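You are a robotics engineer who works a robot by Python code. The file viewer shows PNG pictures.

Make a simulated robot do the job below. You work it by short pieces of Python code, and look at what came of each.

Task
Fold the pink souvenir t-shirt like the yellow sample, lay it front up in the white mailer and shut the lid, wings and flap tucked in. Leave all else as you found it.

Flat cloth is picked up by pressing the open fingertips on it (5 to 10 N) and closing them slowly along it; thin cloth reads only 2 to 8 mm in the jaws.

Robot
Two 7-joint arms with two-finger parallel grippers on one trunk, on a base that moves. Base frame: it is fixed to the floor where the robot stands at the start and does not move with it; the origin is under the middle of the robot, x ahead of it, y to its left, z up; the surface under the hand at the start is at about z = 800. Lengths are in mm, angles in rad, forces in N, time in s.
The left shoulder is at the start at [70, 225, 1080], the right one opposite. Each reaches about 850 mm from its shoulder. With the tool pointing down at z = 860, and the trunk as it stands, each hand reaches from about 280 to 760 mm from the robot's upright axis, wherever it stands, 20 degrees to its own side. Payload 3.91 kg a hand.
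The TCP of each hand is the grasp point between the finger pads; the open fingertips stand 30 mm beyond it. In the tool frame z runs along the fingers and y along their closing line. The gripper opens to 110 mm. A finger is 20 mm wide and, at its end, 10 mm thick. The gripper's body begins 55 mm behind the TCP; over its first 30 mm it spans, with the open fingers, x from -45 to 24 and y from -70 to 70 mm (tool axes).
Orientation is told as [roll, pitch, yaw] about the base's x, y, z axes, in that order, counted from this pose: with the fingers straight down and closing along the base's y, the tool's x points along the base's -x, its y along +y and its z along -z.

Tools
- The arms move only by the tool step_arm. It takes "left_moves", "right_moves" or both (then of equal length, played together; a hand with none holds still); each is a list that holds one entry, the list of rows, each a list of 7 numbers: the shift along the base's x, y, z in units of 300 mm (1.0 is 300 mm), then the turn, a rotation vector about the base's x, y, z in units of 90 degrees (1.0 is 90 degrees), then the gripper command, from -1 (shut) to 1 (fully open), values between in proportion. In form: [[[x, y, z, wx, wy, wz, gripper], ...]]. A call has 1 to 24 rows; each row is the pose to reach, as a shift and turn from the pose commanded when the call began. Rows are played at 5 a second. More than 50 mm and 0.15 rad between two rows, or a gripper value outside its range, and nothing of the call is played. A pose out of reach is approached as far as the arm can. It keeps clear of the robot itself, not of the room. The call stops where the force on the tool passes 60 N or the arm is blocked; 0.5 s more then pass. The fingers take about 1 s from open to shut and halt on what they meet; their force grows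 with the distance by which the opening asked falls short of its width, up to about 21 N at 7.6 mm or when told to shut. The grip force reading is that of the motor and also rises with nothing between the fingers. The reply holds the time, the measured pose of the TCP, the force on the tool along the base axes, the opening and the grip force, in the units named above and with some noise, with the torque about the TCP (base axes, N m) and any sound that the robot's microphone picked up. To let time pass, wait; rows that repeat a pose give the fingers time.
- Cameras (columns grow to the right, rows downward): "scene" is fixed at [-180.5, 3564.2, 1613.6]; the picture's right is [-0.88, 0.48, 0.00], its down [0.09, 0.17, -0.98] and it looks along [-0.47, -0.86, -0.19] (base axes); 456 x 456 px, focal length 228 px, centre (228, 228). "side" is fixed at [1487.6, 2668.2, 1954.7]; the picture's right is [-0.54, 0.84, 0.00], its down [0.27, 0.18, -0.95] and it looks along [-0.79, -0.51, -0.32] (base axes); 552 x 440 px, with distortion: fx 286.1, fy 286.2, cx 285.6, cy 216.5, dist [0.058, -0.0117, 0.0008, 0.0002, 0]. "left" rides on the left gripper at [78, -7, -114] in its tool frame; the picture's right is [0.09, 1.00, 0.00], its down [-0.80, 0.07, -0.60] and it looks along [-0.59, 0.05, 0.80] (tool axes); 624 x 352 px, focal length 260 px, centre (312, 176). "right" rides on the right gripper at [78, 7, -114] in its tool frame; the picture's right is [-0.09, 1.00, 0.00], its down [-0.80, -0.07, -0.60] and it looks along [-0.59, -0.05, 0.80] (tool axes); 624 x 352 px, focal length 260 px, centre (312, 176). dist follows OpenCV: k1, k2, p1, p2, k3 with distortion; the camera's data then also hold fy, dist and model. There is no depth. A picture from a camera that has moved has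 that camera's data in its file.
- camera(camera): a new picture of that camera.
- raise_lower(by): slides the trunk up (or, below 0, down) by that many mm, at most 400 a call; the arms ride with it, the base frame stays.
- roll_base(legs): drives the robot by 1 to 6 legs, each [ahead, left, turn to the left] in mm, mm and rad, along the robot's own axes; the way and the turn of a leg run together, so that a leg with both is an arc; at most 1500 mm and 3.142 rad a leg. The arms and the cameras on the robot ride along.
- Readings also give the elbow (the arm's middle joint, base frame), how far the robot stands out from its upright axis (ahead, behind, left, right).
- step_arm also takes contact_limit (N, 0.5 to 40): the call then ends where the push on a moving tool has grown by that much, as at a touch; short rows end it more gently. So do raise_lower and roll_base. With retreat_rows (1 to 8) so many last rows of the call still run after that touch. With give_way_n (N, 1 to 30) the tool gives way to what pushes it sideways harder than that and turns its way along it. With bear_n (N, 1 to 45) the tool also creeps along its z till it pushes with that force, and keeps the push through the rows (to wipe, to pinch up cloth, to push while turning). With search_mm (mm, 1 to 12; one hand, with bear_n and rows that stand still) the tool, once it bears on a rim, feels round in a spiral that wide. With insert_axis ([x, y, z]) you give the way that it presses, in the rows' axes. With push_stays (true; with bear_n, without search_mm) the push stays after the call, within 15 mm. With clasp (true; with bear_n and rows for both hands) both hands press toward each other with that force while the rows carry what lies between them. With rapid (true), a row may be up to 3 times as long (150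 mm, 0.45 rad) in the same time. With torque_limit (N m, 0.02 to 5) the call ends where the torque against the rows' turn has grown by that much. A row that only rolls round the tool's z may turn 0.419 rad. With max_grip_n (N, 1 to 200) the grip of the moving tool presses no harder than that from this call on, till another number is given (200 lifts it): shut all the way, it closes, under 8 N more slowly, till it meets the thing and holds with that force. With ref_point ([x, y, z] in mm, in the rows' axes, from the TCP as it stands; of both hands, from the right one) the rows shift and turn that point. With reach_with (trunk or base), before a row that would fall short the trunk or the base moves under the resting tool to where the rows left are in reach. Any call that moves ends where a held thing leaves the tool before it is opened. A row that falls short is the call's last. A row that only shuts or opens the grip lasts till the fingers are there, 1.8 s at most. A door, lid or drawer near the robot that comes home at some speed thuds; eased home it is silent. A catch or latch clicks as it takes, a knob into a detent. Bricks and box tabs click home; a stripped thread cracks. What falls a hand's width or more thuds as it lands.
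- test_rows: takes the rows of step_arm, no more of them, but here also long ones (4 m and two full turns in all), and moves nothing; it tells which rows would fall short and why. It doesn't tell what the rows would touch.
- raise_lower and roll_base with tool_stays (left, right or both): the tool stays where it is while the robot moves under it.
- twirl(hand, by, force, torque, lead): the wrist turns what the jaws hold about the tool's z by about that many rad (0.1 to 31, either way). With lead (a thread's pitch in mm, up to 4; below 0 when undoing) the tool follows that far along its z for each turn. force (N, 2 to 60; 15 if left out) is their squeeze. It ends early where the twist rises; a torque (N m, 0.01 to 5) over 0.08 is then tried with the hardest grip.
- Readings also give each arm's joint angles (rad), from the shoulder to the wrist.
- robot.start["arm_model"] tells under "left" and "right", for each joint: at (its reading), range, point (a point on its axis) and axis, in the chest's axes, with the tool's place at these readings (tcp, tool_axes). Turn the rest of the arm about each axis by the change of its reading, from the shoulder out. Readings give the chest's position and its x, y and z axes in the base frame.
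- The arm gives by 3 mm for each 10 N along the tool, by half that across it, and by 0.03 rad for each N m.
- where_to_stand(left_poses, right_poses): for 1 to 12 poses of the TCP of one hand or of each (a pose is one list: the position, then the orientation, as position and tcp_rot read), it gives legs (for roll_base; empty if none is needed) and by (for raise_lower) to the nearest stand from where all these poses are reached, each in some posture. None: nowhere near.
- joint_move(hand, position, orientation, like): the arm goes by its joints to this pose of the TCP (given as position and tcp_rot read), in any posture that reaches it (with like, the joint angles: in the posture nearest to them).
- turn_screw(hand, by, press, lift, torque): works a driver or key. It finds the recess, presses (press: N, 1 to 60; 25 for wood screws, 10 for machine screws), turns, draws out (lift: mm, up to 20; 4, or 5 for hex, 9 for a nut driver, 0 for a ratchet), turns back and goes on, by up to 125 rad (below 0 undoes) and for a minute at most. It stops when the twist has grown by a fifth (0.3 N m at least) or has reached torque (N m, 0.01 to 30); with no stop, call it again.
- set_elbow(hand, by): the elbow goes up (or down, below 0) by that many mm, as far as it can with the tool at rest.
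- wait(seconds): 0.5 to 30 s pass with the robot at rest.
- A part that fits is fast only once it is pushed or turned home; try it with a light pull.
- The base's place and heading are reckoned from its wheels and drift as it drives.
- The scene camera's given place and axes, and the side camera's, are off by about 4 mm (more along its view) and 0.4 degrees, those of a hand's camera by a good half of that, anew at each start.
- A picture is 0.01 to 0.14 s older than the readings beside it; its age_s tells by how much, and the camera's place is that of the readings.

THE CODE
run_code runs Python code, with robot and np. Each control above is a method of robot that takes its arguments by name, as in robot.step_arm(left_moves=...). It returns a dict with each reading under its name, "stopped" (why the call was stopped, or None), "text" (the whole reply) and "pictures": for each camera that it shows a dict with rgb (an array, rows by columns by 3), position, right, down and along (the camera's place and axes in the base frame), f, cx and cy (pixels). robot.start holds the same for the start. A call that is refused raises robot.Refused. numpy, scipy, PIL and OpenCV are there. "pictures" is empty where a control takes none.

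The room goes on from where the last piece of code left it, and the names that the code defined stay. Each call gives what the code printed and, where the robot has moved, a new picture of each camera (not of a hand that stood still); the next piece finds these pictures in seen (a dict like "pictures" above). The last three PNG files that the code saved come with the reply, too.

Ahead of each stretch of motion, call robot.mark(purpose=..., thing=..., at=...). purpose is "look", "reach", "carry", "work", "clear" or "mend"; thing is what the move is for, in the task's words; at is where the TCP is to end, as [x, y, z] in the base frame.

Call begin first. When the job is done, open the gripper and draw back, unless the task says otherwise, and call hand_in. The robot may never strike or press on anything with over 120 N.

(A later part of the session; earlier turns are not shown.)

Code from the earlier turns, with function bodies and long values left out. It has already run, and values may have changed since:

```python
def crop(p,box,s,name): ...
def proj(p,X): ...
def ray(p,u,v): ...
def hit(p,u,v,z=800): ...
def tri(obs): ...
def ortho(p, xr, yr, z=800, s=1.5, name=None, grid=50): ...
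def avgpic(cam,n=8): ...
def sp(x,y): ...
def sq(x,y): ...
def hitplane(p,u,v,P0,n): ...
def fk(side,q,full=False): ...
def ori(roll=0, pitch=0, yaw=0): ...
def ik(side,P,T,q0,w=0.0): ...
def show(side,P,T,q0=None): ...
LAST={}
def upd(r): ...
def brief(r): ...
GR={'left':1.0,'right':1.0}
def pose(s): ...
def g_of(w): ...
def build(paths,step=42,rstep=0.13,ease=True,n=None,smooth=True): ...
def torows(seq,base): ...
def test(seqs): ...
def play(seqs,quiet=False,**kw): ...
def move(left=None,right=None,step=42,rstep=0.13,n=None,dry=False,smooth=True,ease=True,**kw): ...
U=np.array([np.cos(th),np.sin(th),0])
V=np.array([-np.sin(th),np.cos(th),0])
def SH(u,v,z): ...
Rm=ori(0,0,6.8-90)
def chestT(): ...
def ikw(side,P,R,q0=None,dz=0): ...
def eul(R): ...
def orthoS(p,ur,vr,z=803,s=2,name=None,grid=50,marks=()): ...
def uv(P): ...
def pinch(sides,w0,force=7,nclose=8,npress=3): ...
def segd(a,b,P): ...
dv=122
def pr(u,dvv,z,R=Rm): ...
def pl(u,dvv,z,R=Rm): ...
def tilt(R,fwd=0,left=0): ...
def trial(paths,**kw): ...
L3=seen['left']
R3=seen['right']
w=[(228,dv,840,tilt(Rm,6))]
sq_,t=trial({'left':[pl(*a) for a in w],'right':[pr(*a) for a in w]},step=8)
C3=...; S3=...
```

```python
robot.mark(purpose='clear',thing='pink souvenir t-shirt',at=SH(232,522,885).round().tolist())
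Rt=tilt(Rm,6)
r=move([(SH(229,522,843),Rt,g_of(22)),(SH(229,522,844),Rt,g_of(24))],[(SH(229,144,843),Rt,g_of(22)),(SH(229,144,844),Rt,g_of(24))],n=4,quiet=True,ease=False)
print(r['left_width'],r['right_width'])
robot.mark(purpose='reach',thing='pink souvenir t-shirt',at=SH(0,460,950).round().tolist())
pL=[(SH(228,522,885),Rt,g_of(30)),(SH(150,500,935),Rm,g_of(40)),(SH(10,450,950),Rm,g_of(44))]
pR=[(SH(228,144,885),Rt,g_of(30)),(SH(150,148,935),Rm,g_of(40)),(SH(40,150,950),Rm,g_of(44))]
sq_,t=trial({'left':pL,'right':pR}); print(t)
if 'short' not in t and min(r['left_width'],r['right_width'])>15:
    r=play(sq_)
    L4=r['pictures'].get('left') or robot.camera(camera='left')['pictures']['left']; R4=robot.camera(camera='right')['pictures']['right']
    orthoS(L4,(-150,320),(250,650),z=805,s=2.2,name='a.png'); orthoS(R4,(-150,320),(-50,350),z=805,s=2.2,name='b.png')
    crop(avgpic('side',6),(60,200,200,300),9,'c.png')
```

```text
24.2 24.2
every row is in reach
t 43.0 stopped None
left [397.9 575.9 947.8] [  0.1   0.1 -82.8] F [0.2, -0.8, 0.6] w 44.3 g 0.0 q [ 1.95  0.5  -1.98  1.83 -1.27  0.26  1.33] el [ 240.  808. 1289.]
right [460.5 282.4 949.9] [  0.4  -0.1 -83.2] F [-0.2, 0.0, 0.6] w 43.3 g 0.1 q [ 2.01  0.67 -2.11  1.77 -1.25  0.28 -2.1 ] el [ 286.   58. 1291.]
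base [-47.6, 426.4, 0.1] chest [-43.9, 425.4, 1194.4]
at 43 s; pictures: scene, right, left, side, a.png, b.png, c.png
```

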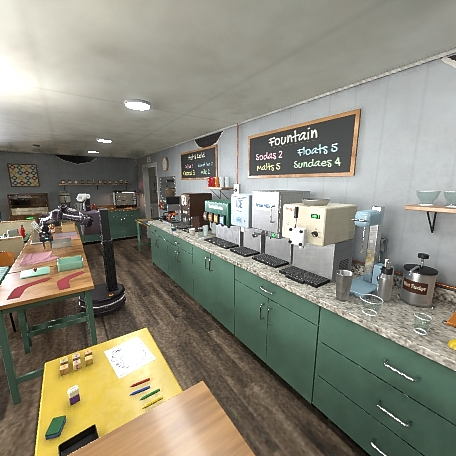

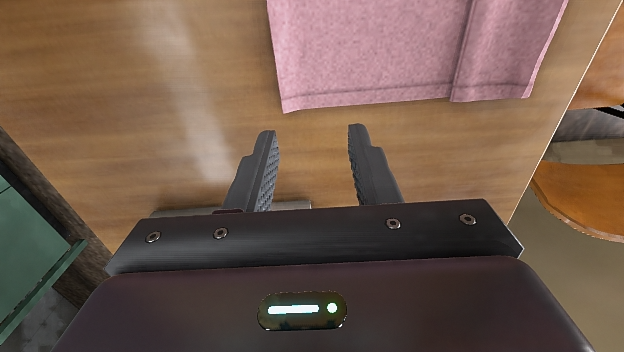

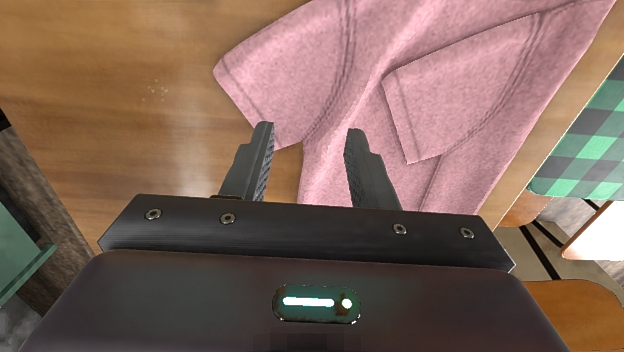

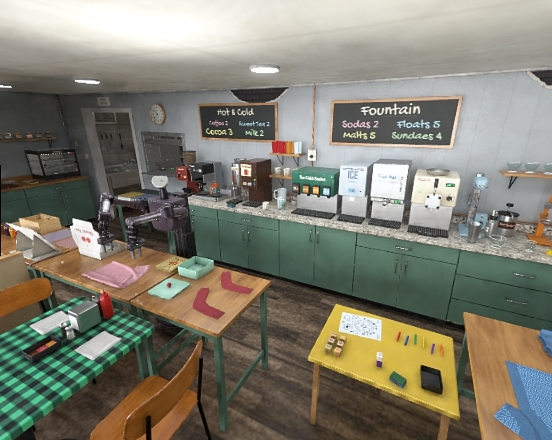

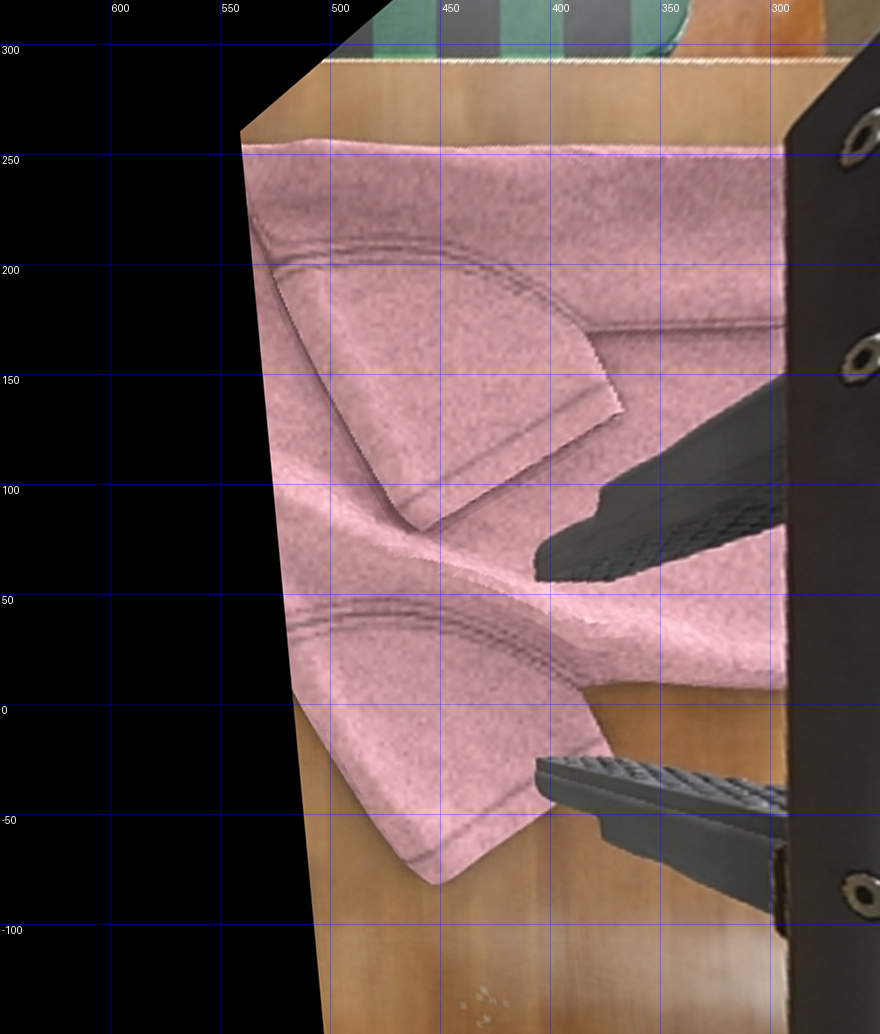

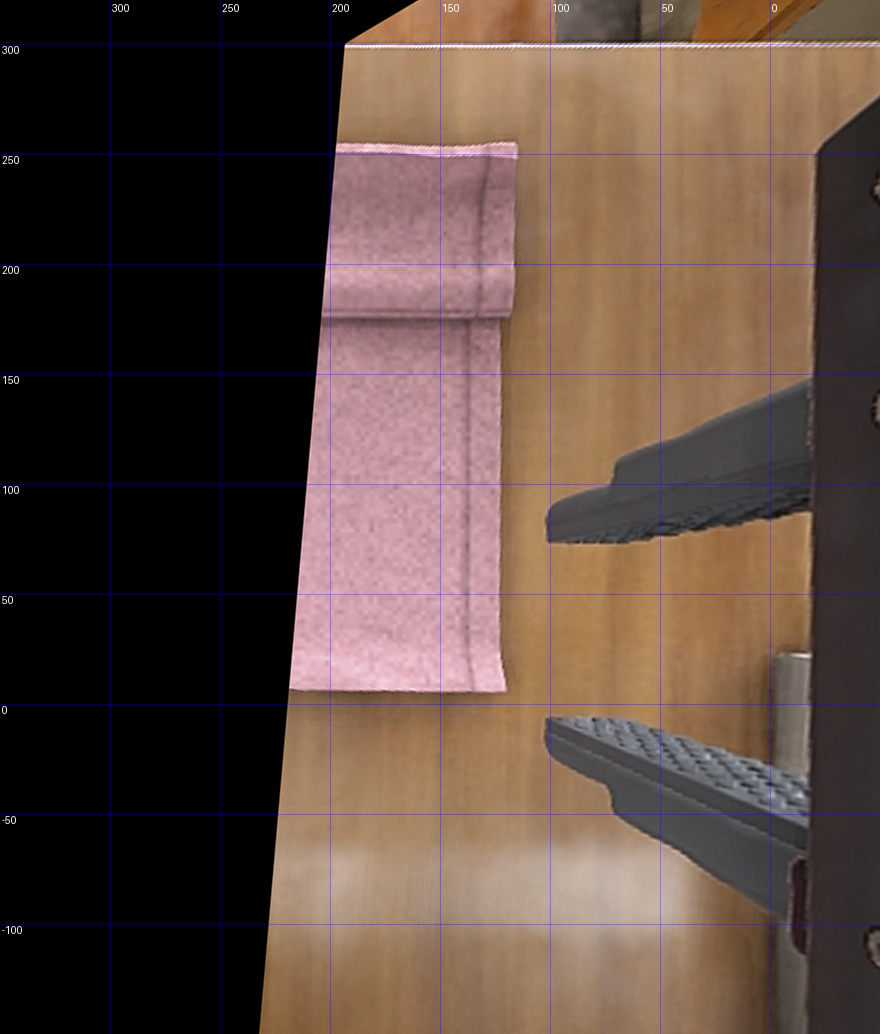

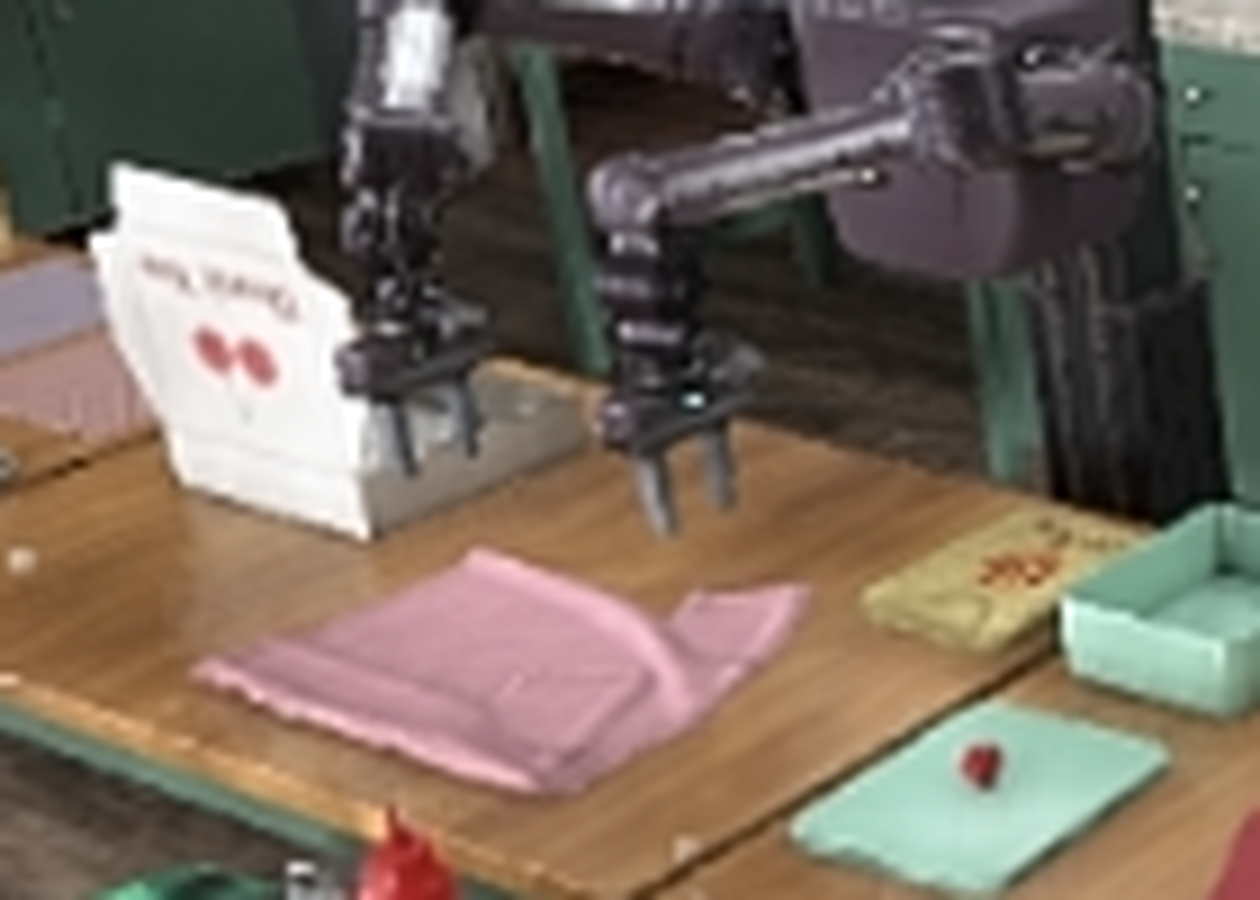

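```python
robot.mark(purpose='reach',thing='pink souvenir t-shirt',at=SH(-68,445,831).round().tolist())
w0=40
r=move([(SH(-62,445,875),Rm,g_of(w0)),(SH(-68,445,850),Rm,g_of(w0)),(SH(-68,445,836),Rm,g_of(w0))],
       [(SH(12,141,875),Rm,g_of(w0)),(SH(11,141,850),Rm,g_of(w0)),(SH(11,141,836),Rm,g_of(w0))],step=28)
print(uv(r['left_position']),uv(r['right_position']))
```

```text
t 45.0 stopped None
left [320.1 561.2 835.3] [  0.1   0.1 -83.3] F [0.6, 0.0, 0.3] w 40.0 g 0.0 q [ 1.73  0.49 -2.09  2.   -1.12 -0.06  1.48] el [ 252.  810. 1228.]
right [435.9 266.8 835.2] [  0.   -0.1 -83.2] F [0.6, -0.1, -0.6] w 40.2 g 0.1 q [ 1.8   0.7  -2.19  1.78 -1.07  0.07 -2.11] el [ 296.   52. 1238.]
base [-47.6, 426.4, 0.1] chest [-44.9, 424.0, 1194.6]
[-68.8 444.5 835.3] [ 11.4 138.4 835.2]
at 45 s; pictures: scene, right, left, side
```

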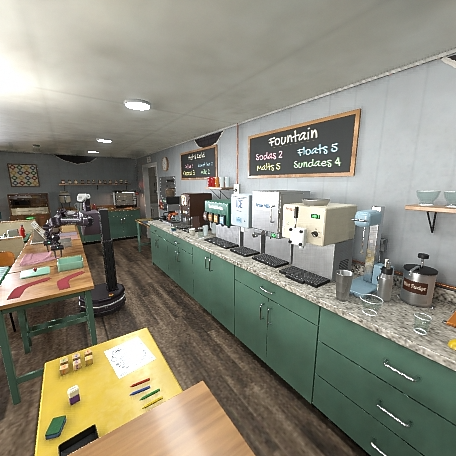

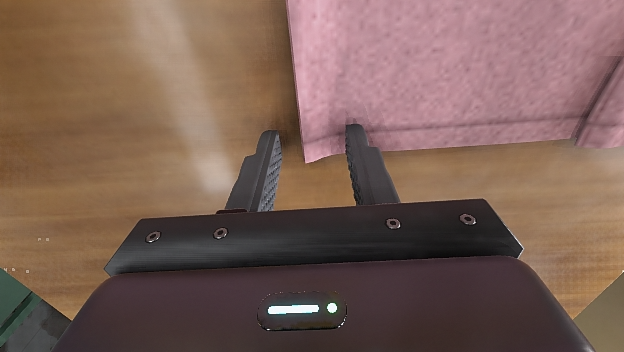

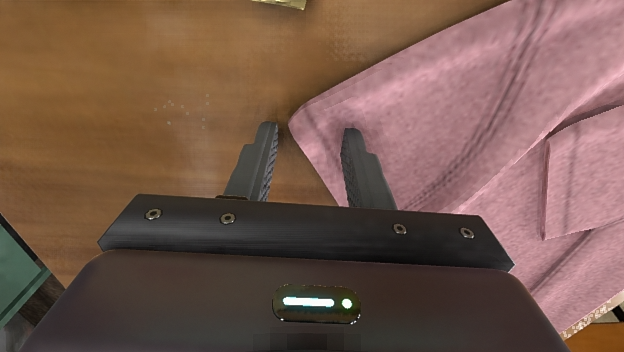

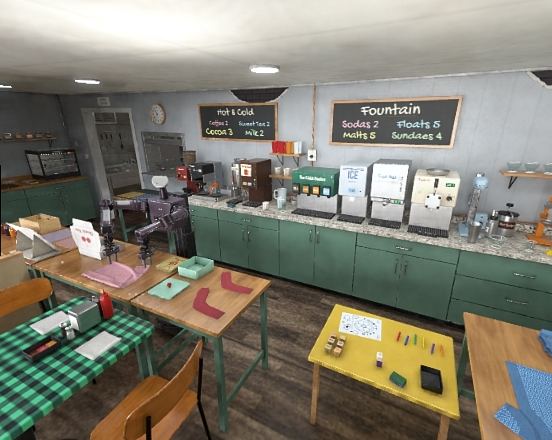

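```python
def pinch2(shifts,w0,force=7,nclose=9,npress=4):
    mv={}
    for s,d in shifts.items():
        d=np.array(d,float)/300
        rows=[[0,0,0,0,0,0,g_of(w0)]]*npress
        for k in range(1,nclose+1):
            f=k/nclose; rows.append([*map(float,d*f),0,0,0,float(g_of(w0*(1-f)))])
        rows.append([*map(float,d),0,0,0,-1.0])
        mv[s+'_moves']=[rows]; GR[s]=-1.0
    return upd(robot.step_arm(**mv,bear_n=force))
robot.mark(purpose='work',thing='pink souvenir t-shirt',at=SH(-53,445,831).round().tolist())
r=pinch2({'left':15*U,'right':16*U},40,force=6); brief(r); print(uv(r['left_position']),uv(r['right_position']))
```

```text
t 48.1 stopped None
left [335.2 563.7 833. ] [  0.    0.1 -83.4] F [-1.2, 0.1, 6.1] w 3.3 g 5.1 q [ 1.72  0.48 -2.08  1.95 -1.11 -0.04  1.44] el [ 255.  805. 1226.]
right [451.8 268.4 832.7] [  0.2   0.2 -83.4] F [-3.0, 0.0, 7.2] w 3.2 g 7.4 q [ 1.78  0.66 -2.19  1.7  -1.06  0.09 -2.14] el [ 304.   60. 1233.]
base [-47.6, 426.4, 0.1] chest [-46.2, 423.9, 1194.3]
[-53.5 445.2 833. ] [ 27.3 138.1 832.7]
at 48 s; pictures: scene, right, left, side
```

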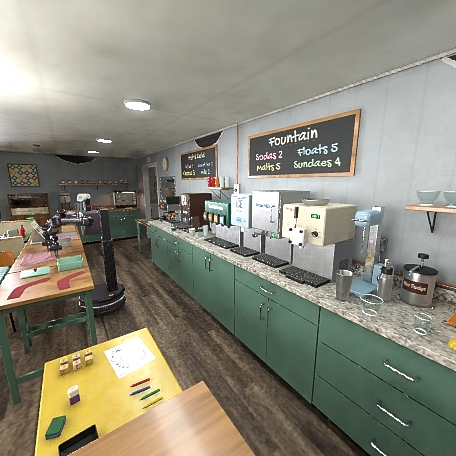

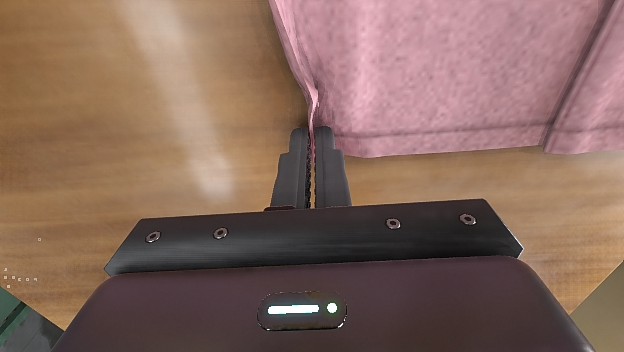

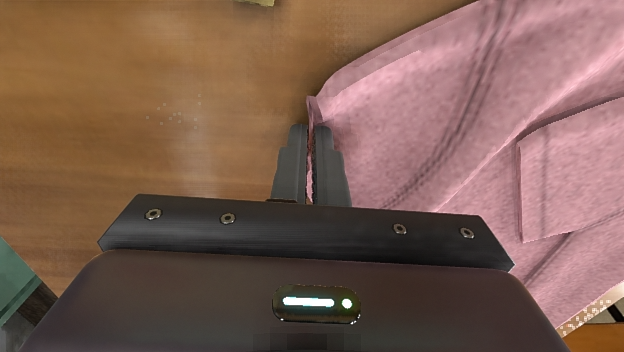

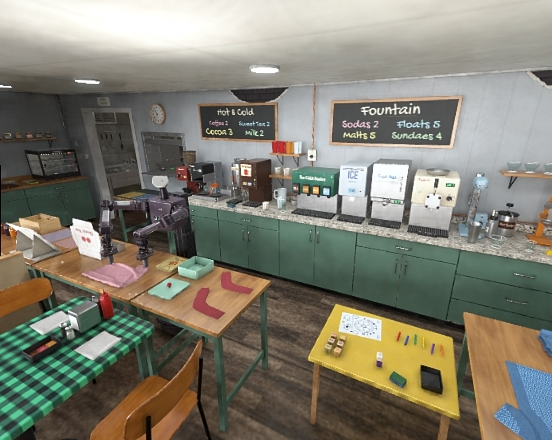

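```python
def tip2tcp(tip,R): return np.array(tip,float)-30*R[:,2]
pL=[];pR=[]
for ph in (25,55,90,125,155,180):
    f=ph/180; c,s_=np.cos(np.radians(ph)),np.sin(np.radians(ph))
    u0,u1=-53,197; pL.append((tip2tcp(SH((u0+u1)/2-(u1-u0)/2*c,445,803+112*s_+14*f),Rm),Rm,-1))
    u0,u1=27,111; Rr=tilt(Rm,-28*max(0,(f-0.25)/0.75))
    pR.append((tip2tcp(SH((u0+u1)/2-(u1-u0)/2*c,138,803+38*s_+14*f),Rr),Rr,-1))
sq_,t=trial({'left':pL,'right':pR},step=22); print(t,len(sq_['left']))
if 'short' not in t:
    robot.mark(purpose='work',thing='pink souvenir t-shirt',at=pL[-1][0].round().tolist())
    r=play(sq_)
    S5=avgpic('side',8); L5=robot.camera(camera='left')['pictures']['left']; R5=robot.camera(camera='right')['pictures']['right']
    orthoS(L5,(-50,320),(350,650),z=810,s=2.2,name='a.png'); orthoS(R5,(-50,320),(0,300),z=810,s=2.2,name='b.png')
    crop(S5,(60,200,200,300),9,'c.png')
```

```text
right hand would fall short: row 15, 16, 17, 18 (row 15: joint 3, 5 at its end (1 is at the shoulder); short by 5.0 mm and 0.017 rad; another posture of the arm reaches the last pose; with reach_with the robot looks for a place from which the rows are in reach) 18
at 48 s; pictures: scene, side
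```

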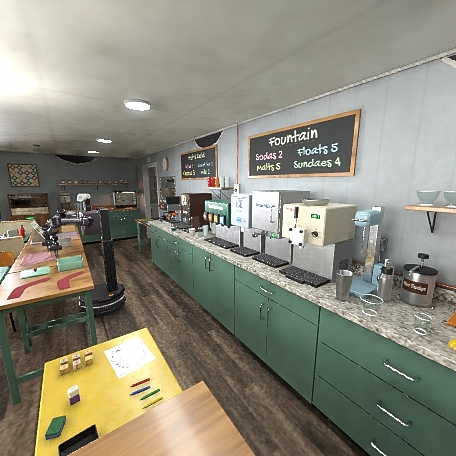

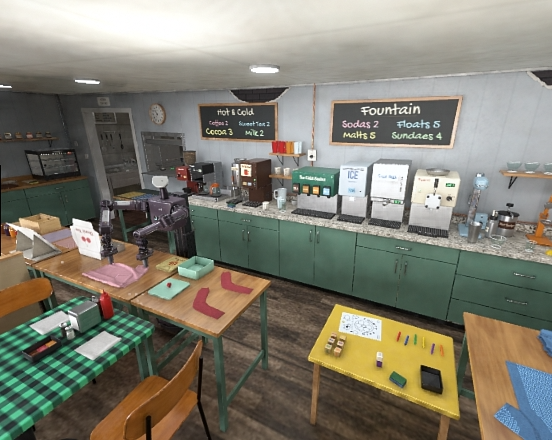

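```python
pL=[];pR=[]
for ph in (25,55,90,125,155,180):
    f=ph/180; c,s_=np.cos(np.radians(ph)),np.sin(np.radians(ph))
    u0,u1=-53,197; pL.append((tip2tcp(SH((u0+u1)/2-(u1-u0)/2*c,445,803+112*s_+14*f),Rm),Rm,-1))
    u0,u1=27,111; Rr=tilt(Rm,-15*max(0,(f-0.25)/0.75))
    pR.append((tip2tcp(SH((u0+u1)/2-(u1-u0)/2*c,138,803+38*s_+14*f),Rr),Rr,-1))
sq_,t=trial({'left':pL,'right':pR},step=22); print(t,len(sq_['left']))
def cam(c): return robot.camera(camera=c)['pictures'][c]
if 'short' not in t:
    robot.mark(purpose='work',thing='pink souvenir t-shirt',at=pL[-1][0].round().tolist())
    r=play(sq_)
    S5=avgpic('side',8); L5=cam('left'); R5=cam('right')
    orthoS(L5,(-50,320),(350,650),z=810,s=2.2,name='a.png'); orthoS(R5,(-50,320),(0,300),z=810,s=2.2,name='b.png')
    crop(S5,(60,200,200,300),9,'c.png')
```

```text
every row is in reach 18
t 52.9 stopped None
left [583.7 592.4 842.6] [  0.    0.2 -83.4] F [-1.0, -0.7, 1.4] w 3.2 g 4.9 q [ 1.59 -0.05 -2.27  0.59 -1.14  0.57  0.78] el [ 296.  657. 1186.]
right [542.8 280.4 842.6] [-15.1  -0.3 -82.9] F [0.3, -0.1, -1.4] w 3.2 g 7.6 q [ 1.66  0.19 -2.32  0.85 -1.28  0.69 -2.53] el [ 344.  197. 1208.]
base [-47.6, 426.4, 0.1] chest [-44.0, 425.4, 1195.4]
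at 53 s; pictures: scene, right, left, side, a.png, b.png, c.png
```

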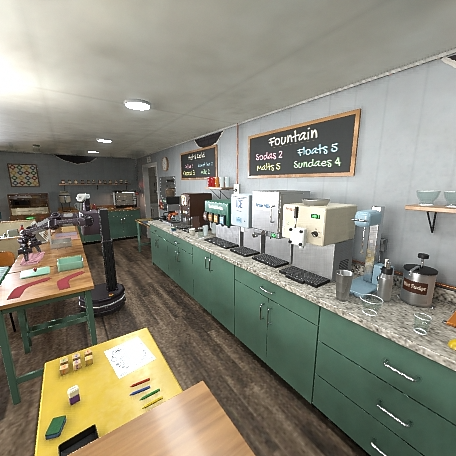

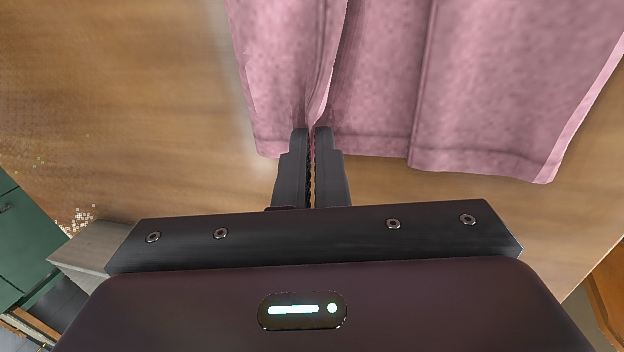

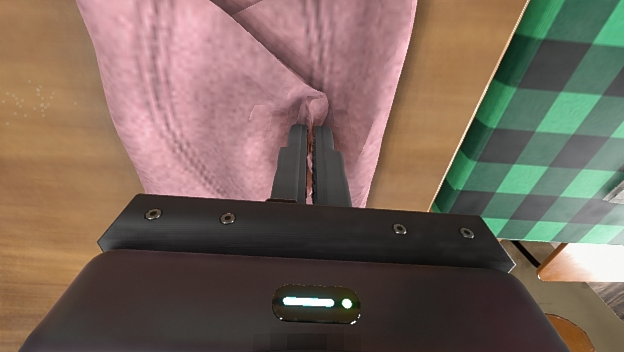

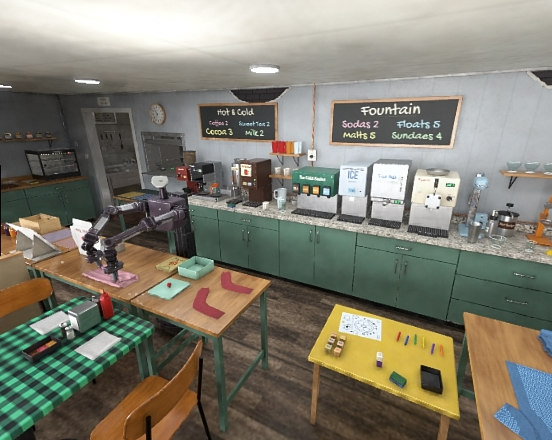

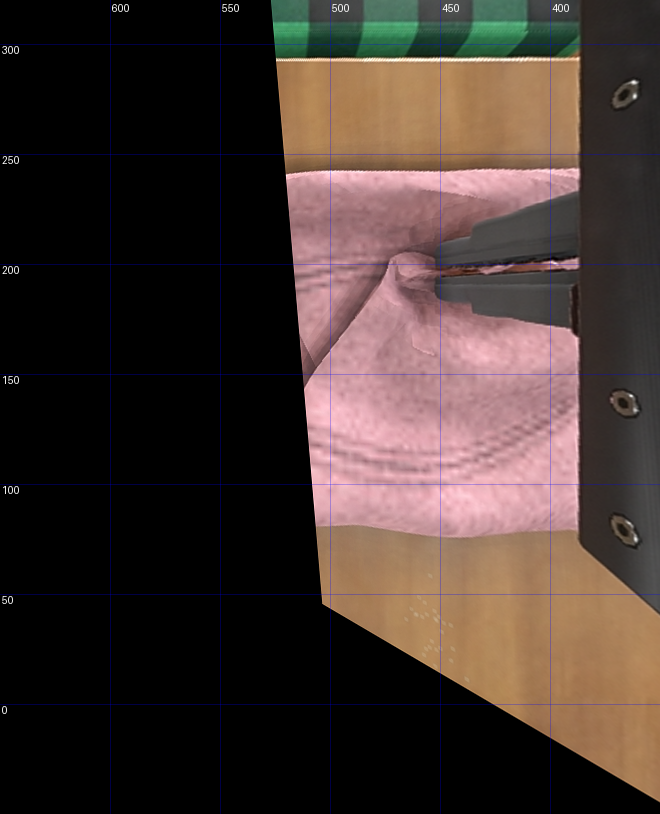

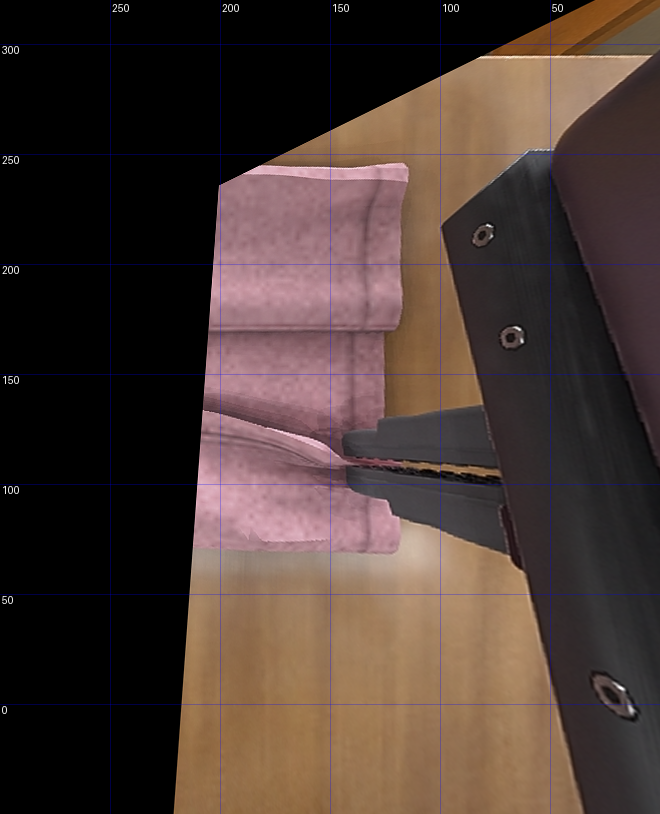

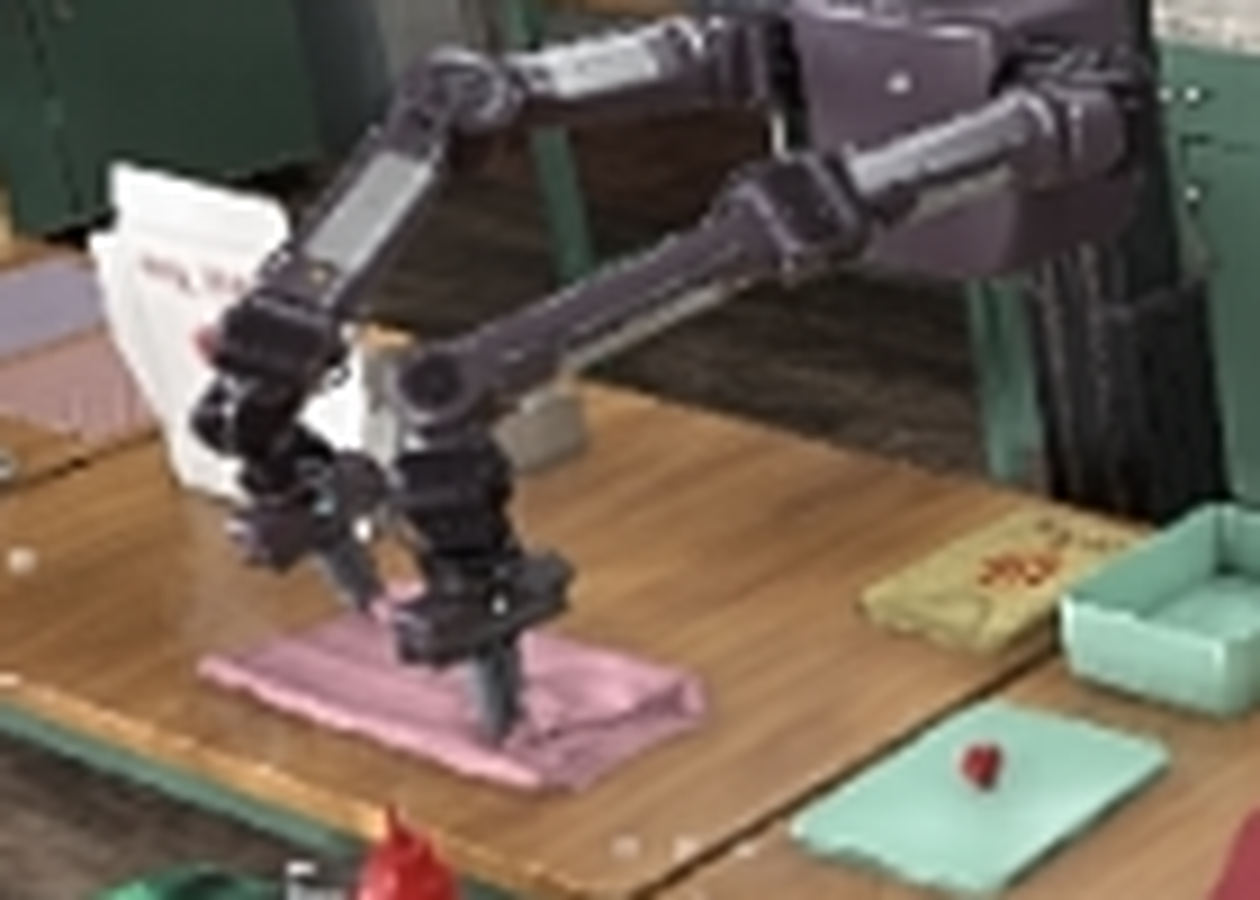

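```python
robot.mark(purpose='clear',thing='pink souvenir t-shirt',at=SH(228,445,850).round().tolist())
Rr=tilt(Rm,-15); Rl=tilt(Rm,8)
pL=[(tip2tcp(SH(198,445,816),Rm),Rm,g_of(16)),(tip2tcp(SH(200,445,818),Rm),Rm,g_of(18))]
pR=[(tip2tcp(SH(112,138,816),Rr),Rr,g_of(16)),(tip2tcp(SH(114,138,817),Rr),Rr,g_of(18))]
r=move(pL,pR,n=4,ease=False,quiet=True); print(r['left_width'],r['right_width'])
R0y=ori(0,0,6.8)
pL=[(tip2tcp(SH(232,445,820),Rl),Rl,g_of(18)),(tip2tcp(SH(232,447,860),Rl),Rl,g_of(20)),(SH(185,500,935),ori(0,0,-45),g_of(30)),(SH(157,550,935),R0y,g_of(40))]
pR=[(tip2tcp(SH(148,138,817),Rm),Rm,g_of(18)),(tip2tcp(SH(148,140,860),Rm),Rm,g_of(18)),(SH(30,160,960),Rm,g_of(18)),(SH(-110,150,1010),Rm,g_of(18))]
sq_,t=trial({'left':pL,'right':pR},step=32); print(t,len(sq_['left']))
if 'short' not in t and min(r['left_width'],r['right_width'])>10:
    r=play(sq_)
    S5=avgpic('side',8); L5=cam('left'); R5=cam('right')
    orthoS(L5,(-50,320),(150,650),z=810,s=2.2,name='a.png')
    crop(S5,(60,200,200,300),9,'c.png')
```

```text
18.1 18.1
every row is in reach 17
t 58.8 stopped None
left [532.7 691.4 935.2] [0.  0.1 6.9] F [-0.7, -0.7, -0.3] w 39.1 g 0.0 q [ 1.83  0.42 -2.07  1.14 -1.31  0.37  2.3 ] el [ 259.  789. 1260.]
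right [ 315.1  263.3 1012.4] [ -0.5  -0.1 -83.2] F [-0.3, -0.7, 0.1] w 18.1 g 0.1 q [ 2.37  0.92 -2.11  2.37 -1.34  0.41 -1.79] el [ 210.   -2. 1324.]
base [-47.6, 426.4, 0.1] chest [-44.6, 424.6, 1194.9]
at 59 s; pictures: scene, right, left, side, a.png, c.png
```

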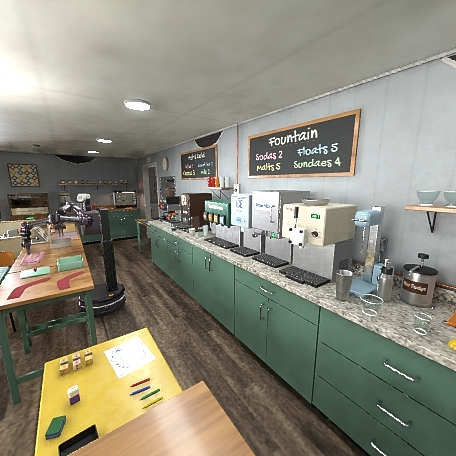

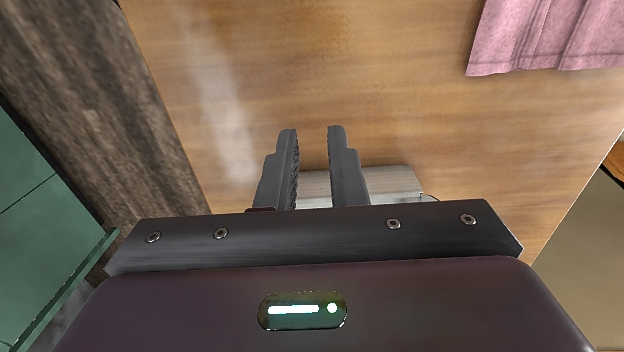

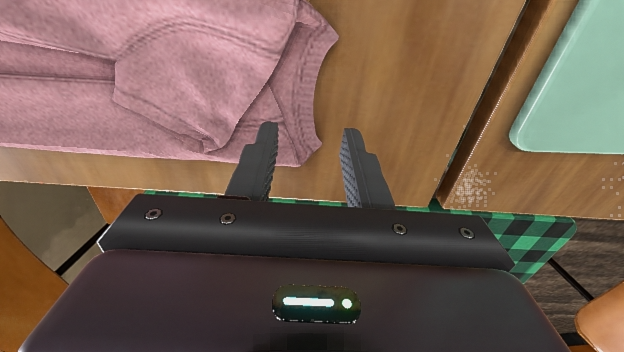

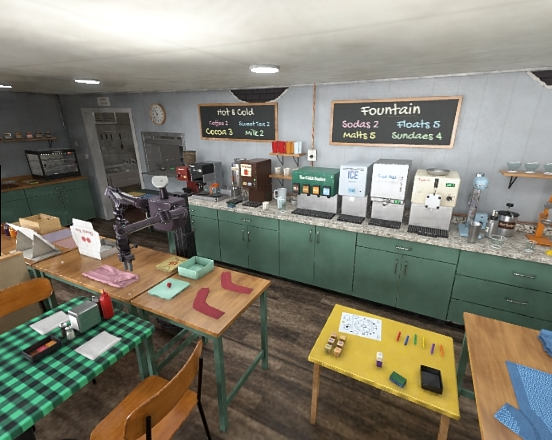

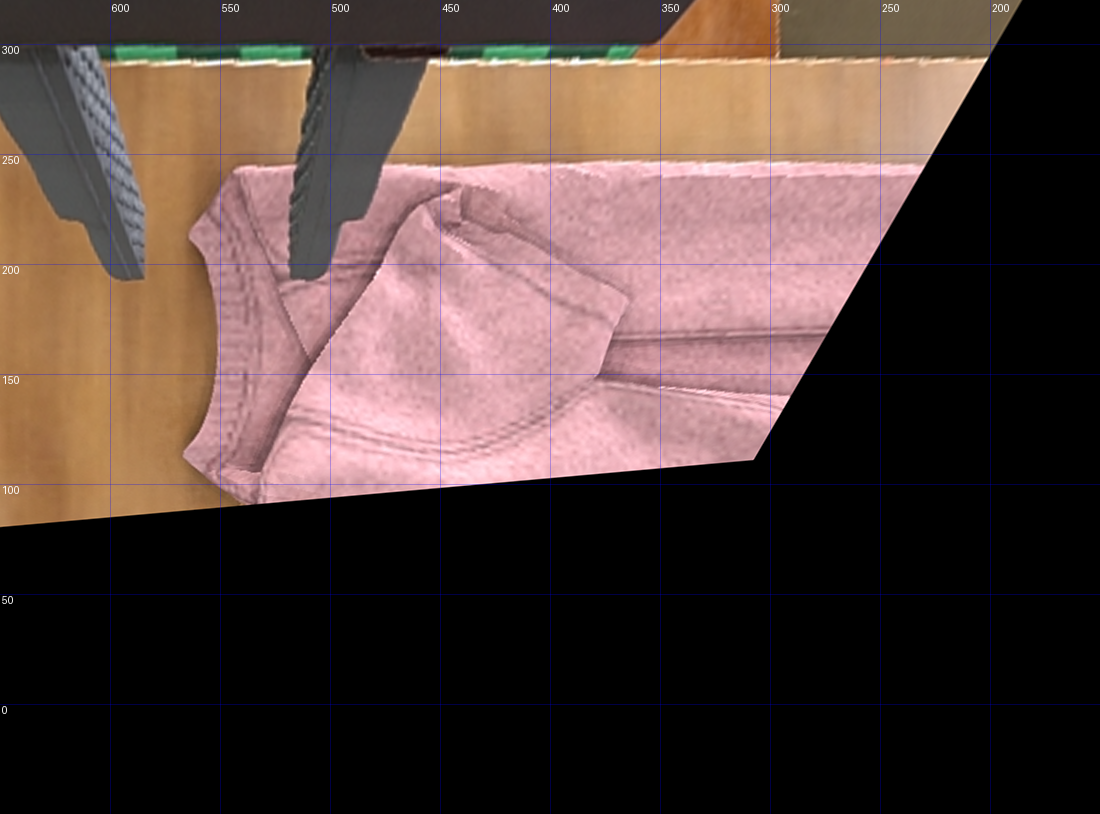

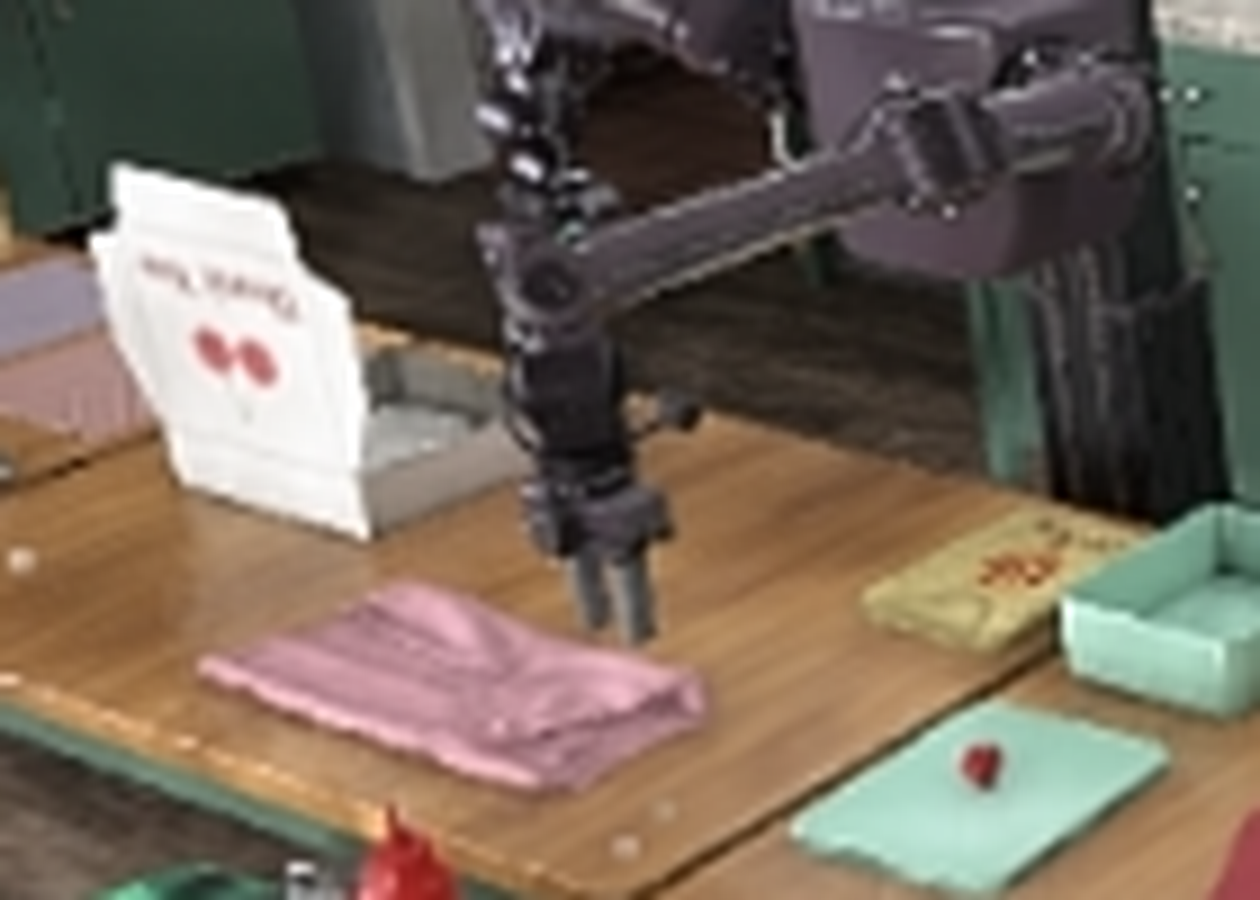

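```python
print([uv(hit(R5,*q,808)) for q in [(467,76),(520,70),(560,70),(620,67),(487,0)]])
print('base uv',uv([*LAST['robot x, y, heading'][:2],0]))
def ikb(side,P,R,db,dz,q0): return ikw(side,np.array(P)-db,R,q0,dz)
for dvb in (-150,-200,-250):
  for dub,dz in ((0,0),(0,-50),(30,0)):
    db=dvb*V+dub*U; q=np.array(LAST['left_joint angles']); o=[]
    for (v,z,lf) in [(550,832,0),(550,832,-10),(345,990,0),(146,845,0),(146,845,-10)]:
        q,e,m,pts=ikb('left',SH(162,v,z),tilt(R0y,0,lf),db,dz,q); o.append('%.0f/%.2f'%(e,m))
    print(dvb,dub,dz,o,q.round(2))
```

```text
[array([ 71.2, 120.8, 808. ]), array([130.5, 122.4, 808. ]), array([176.4, 118.4, 808. ]), array([243.1, 116. , 808. ]), array([ 71.6, 195.3, 808. ])]
base uv [-449.8  354.2    0. ]
-150 0 0 ['0/0.25', '0/0.30', '0/0.21', '2/0.00', '0/0.17'] [ 1.53 -0.24 -2.12  0.51 -1.09  0.55  2.49]
-150 0 -50 ['0/0.22', '0/0.26', '0/0.20', '0/0.01', '0/0.21'] [ 1.63 -0.19 -2.05  0.61 -1.17  0.54  2.5 ]
-150 30 0 ['0/0.26', '0/0.30', '0/0.22', '0/0.11', '0/0.26'] [ 1.49 -0.07 -1.81  0.76 -1.21  0.23  2.47]
-200 0 0 ['0/0.25', '0/0.32', '0/0.21', '0/0.17', '0/0.28'] [ 1.51 -0.03 -1.89  0.68 -1.19  0.33  2.37]
-200 0 -50 ['0/0.21', '0/0.26', '0/0.19', '0/0.21', '0/0.26'] [ 1.64  0.01 -1.94  0.8  -1.2   0.42  2.46]
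-200 30 0 ['0/0.25', '0/0.29', '0/0.22', '0/0.20', '0/0.28'] [ 1.51  0.1  -1.82  0.95 -1.19  0.21  2.48]
-250 0 0 ['0/0.30', '0/0.14', '0/0.20', '0/0.21', '0/0.28'] [ 1.53  0.14 -1.87  0.84 -1.18  0.3   2.35]
-250 0 -50 ['0/0.22', '0/0.15', '0/0.18', '0/0.21', '0/0.28'] [ 1.66  0.16 -1.94  0.94 -1.19  0.39  2.43]
-250 30 0 ['0/0.25', '0/0.29', '0/0.20', '0/0.23', '0/0.30'] [ 1.53  0.25 -1.84  1.07 -1.17  0.21  2.45]
at 59 s; pictures: none, as the robot has not moved
```

```python
robot.mark(purpose='reach',thing='pink souvenir t-shirt',at=SH(157,550,935).round().tolist())
r=upd(robot.roll_base(legs=[[5,-220,0]],tool_stays='left')); brief(r)
L6=cam('left'); R6=cam('right')
orthoS(L6,(-50,320),(150,650),z=806,s=2.2,name='a.png'); print(uv(r['left_position']),uv(r['right_position']))
```

```text
t 63.9 stopped None
left [533.3 696.9 934.7] [-0.1  0.1  6.9] F [0.1, 0.0, -0.9] w 39.1 g 0.1 q [ 1.85  0.67 -2.26  0.89 -1.3   0.49  1.8 ] el [ 246.  639. 1252.]
right [ 343.1   47.8 1013.2] [ -0.5  -0.2 -83.2] F [-1.4, 0.9, 0.7] w 18.1 g 0.0 q [ 2.37  0.92 -2.11  2.37 -1.33  0.41 -1.79] el [ 238. -220. 1328.]
base [-20.7, 207.3, 0.098] chest [-17.1, 210.7, 1194.7]
[159.  554.  934.7] [-106.7  -68.  1013.2]
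at 64 s; pictures: scene, right, left, side, a.png
```

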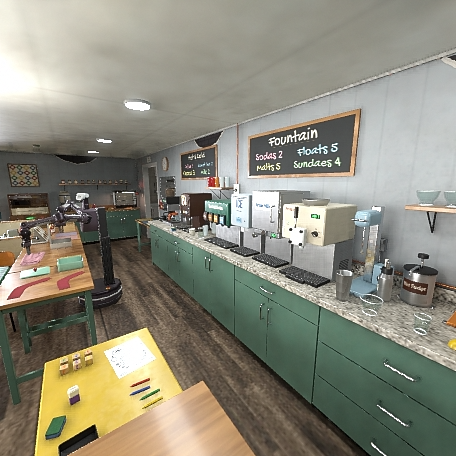

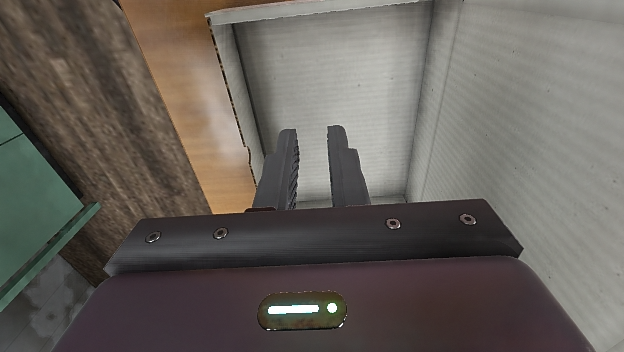

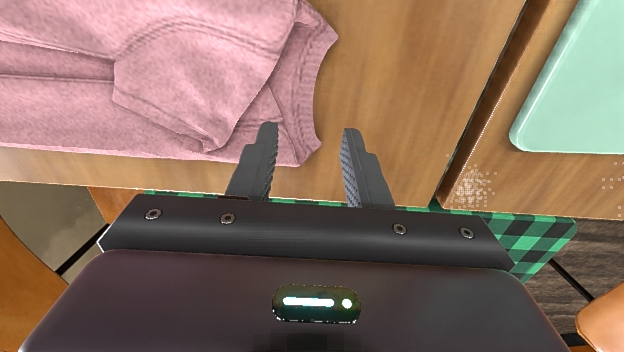

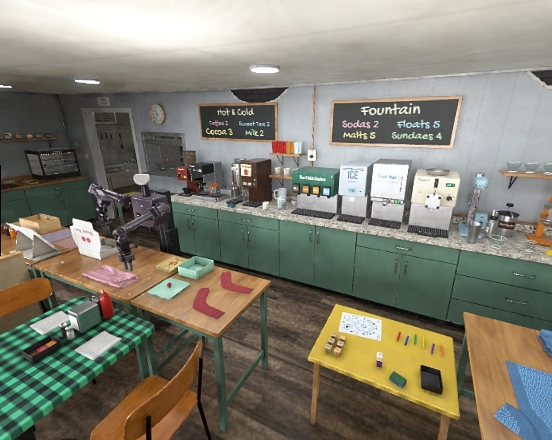

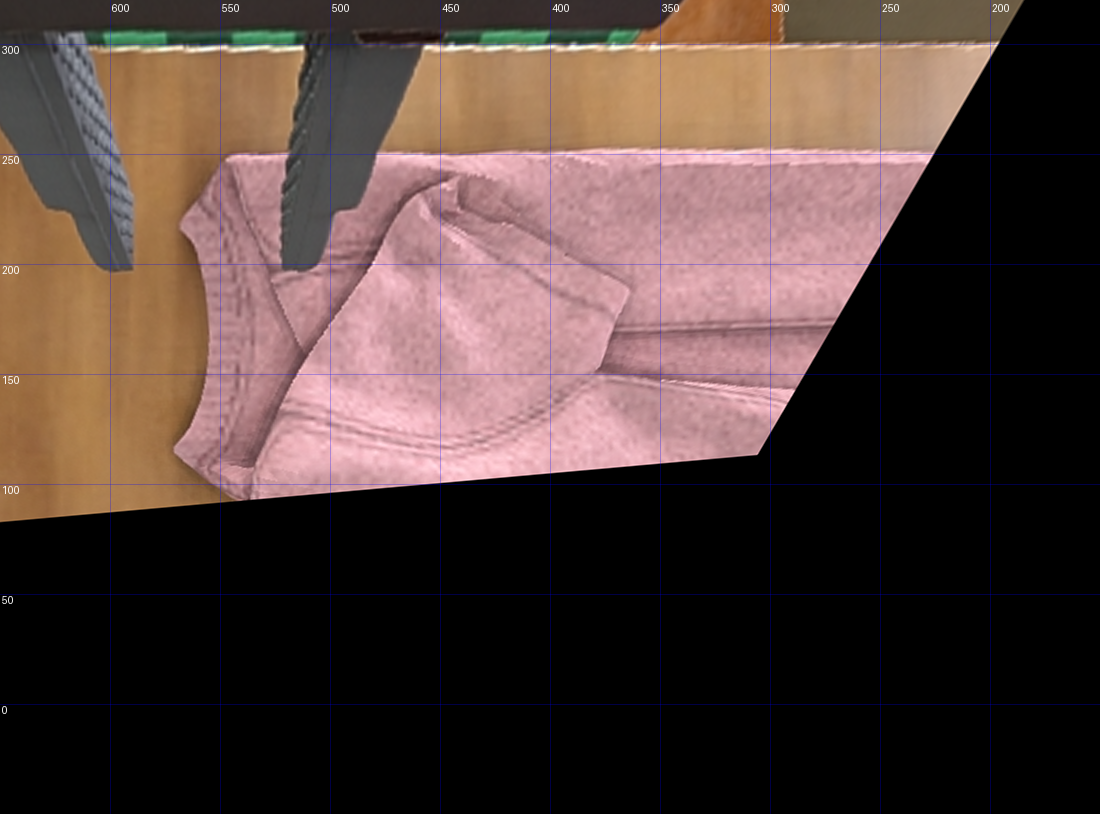

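```python
robot.mark(purpose='reach',thing='pink souvenir t-shirt',at=SH(166,550,832).round().tolist())
r=move([(SH(166,550,860),R0y,g_of(40)),(SH(166,550,836),R0y,g_of(40))],step=28,quiet=True)
robot.mark(purpose='work',thing='pink souvenir t-shirt',at=SH(166,535,832).round().tolist())
r=pinch2({'left':-15*V},40,force=6); brief(r); print(uv(r['left_position']))
crop(R6,(150,0,624,230),3,'a.png')
```

```text
t 68.4 stopped None
left [544.1 679.7 831.8] [ 0.1 -0.5  6.9] F [0.2, 2.3, 5.9] w 2.5 g 8.3 q [ 1.6   0.6  -2.19  0.78 -1.13  0.43  1.86] el [ 263.  620. 1189.]
right [ 342.9   47.4 1013.3] [ -0.5  -0.2 -83.2] F [0.8, -0.2, -0.3] w 18.1 g 0.0 q [ 2.37  0.92 -2.11  2.37 -1.33  0.41 -1.79] el [ 238. -219. 1328.]
base [-20.6, 207.4, 0.098] chest [-17.5, 209.7, 1194.2]
[167.7 535.6 831.8]
at 68 s; pictures: scene, left, side, a.png
```

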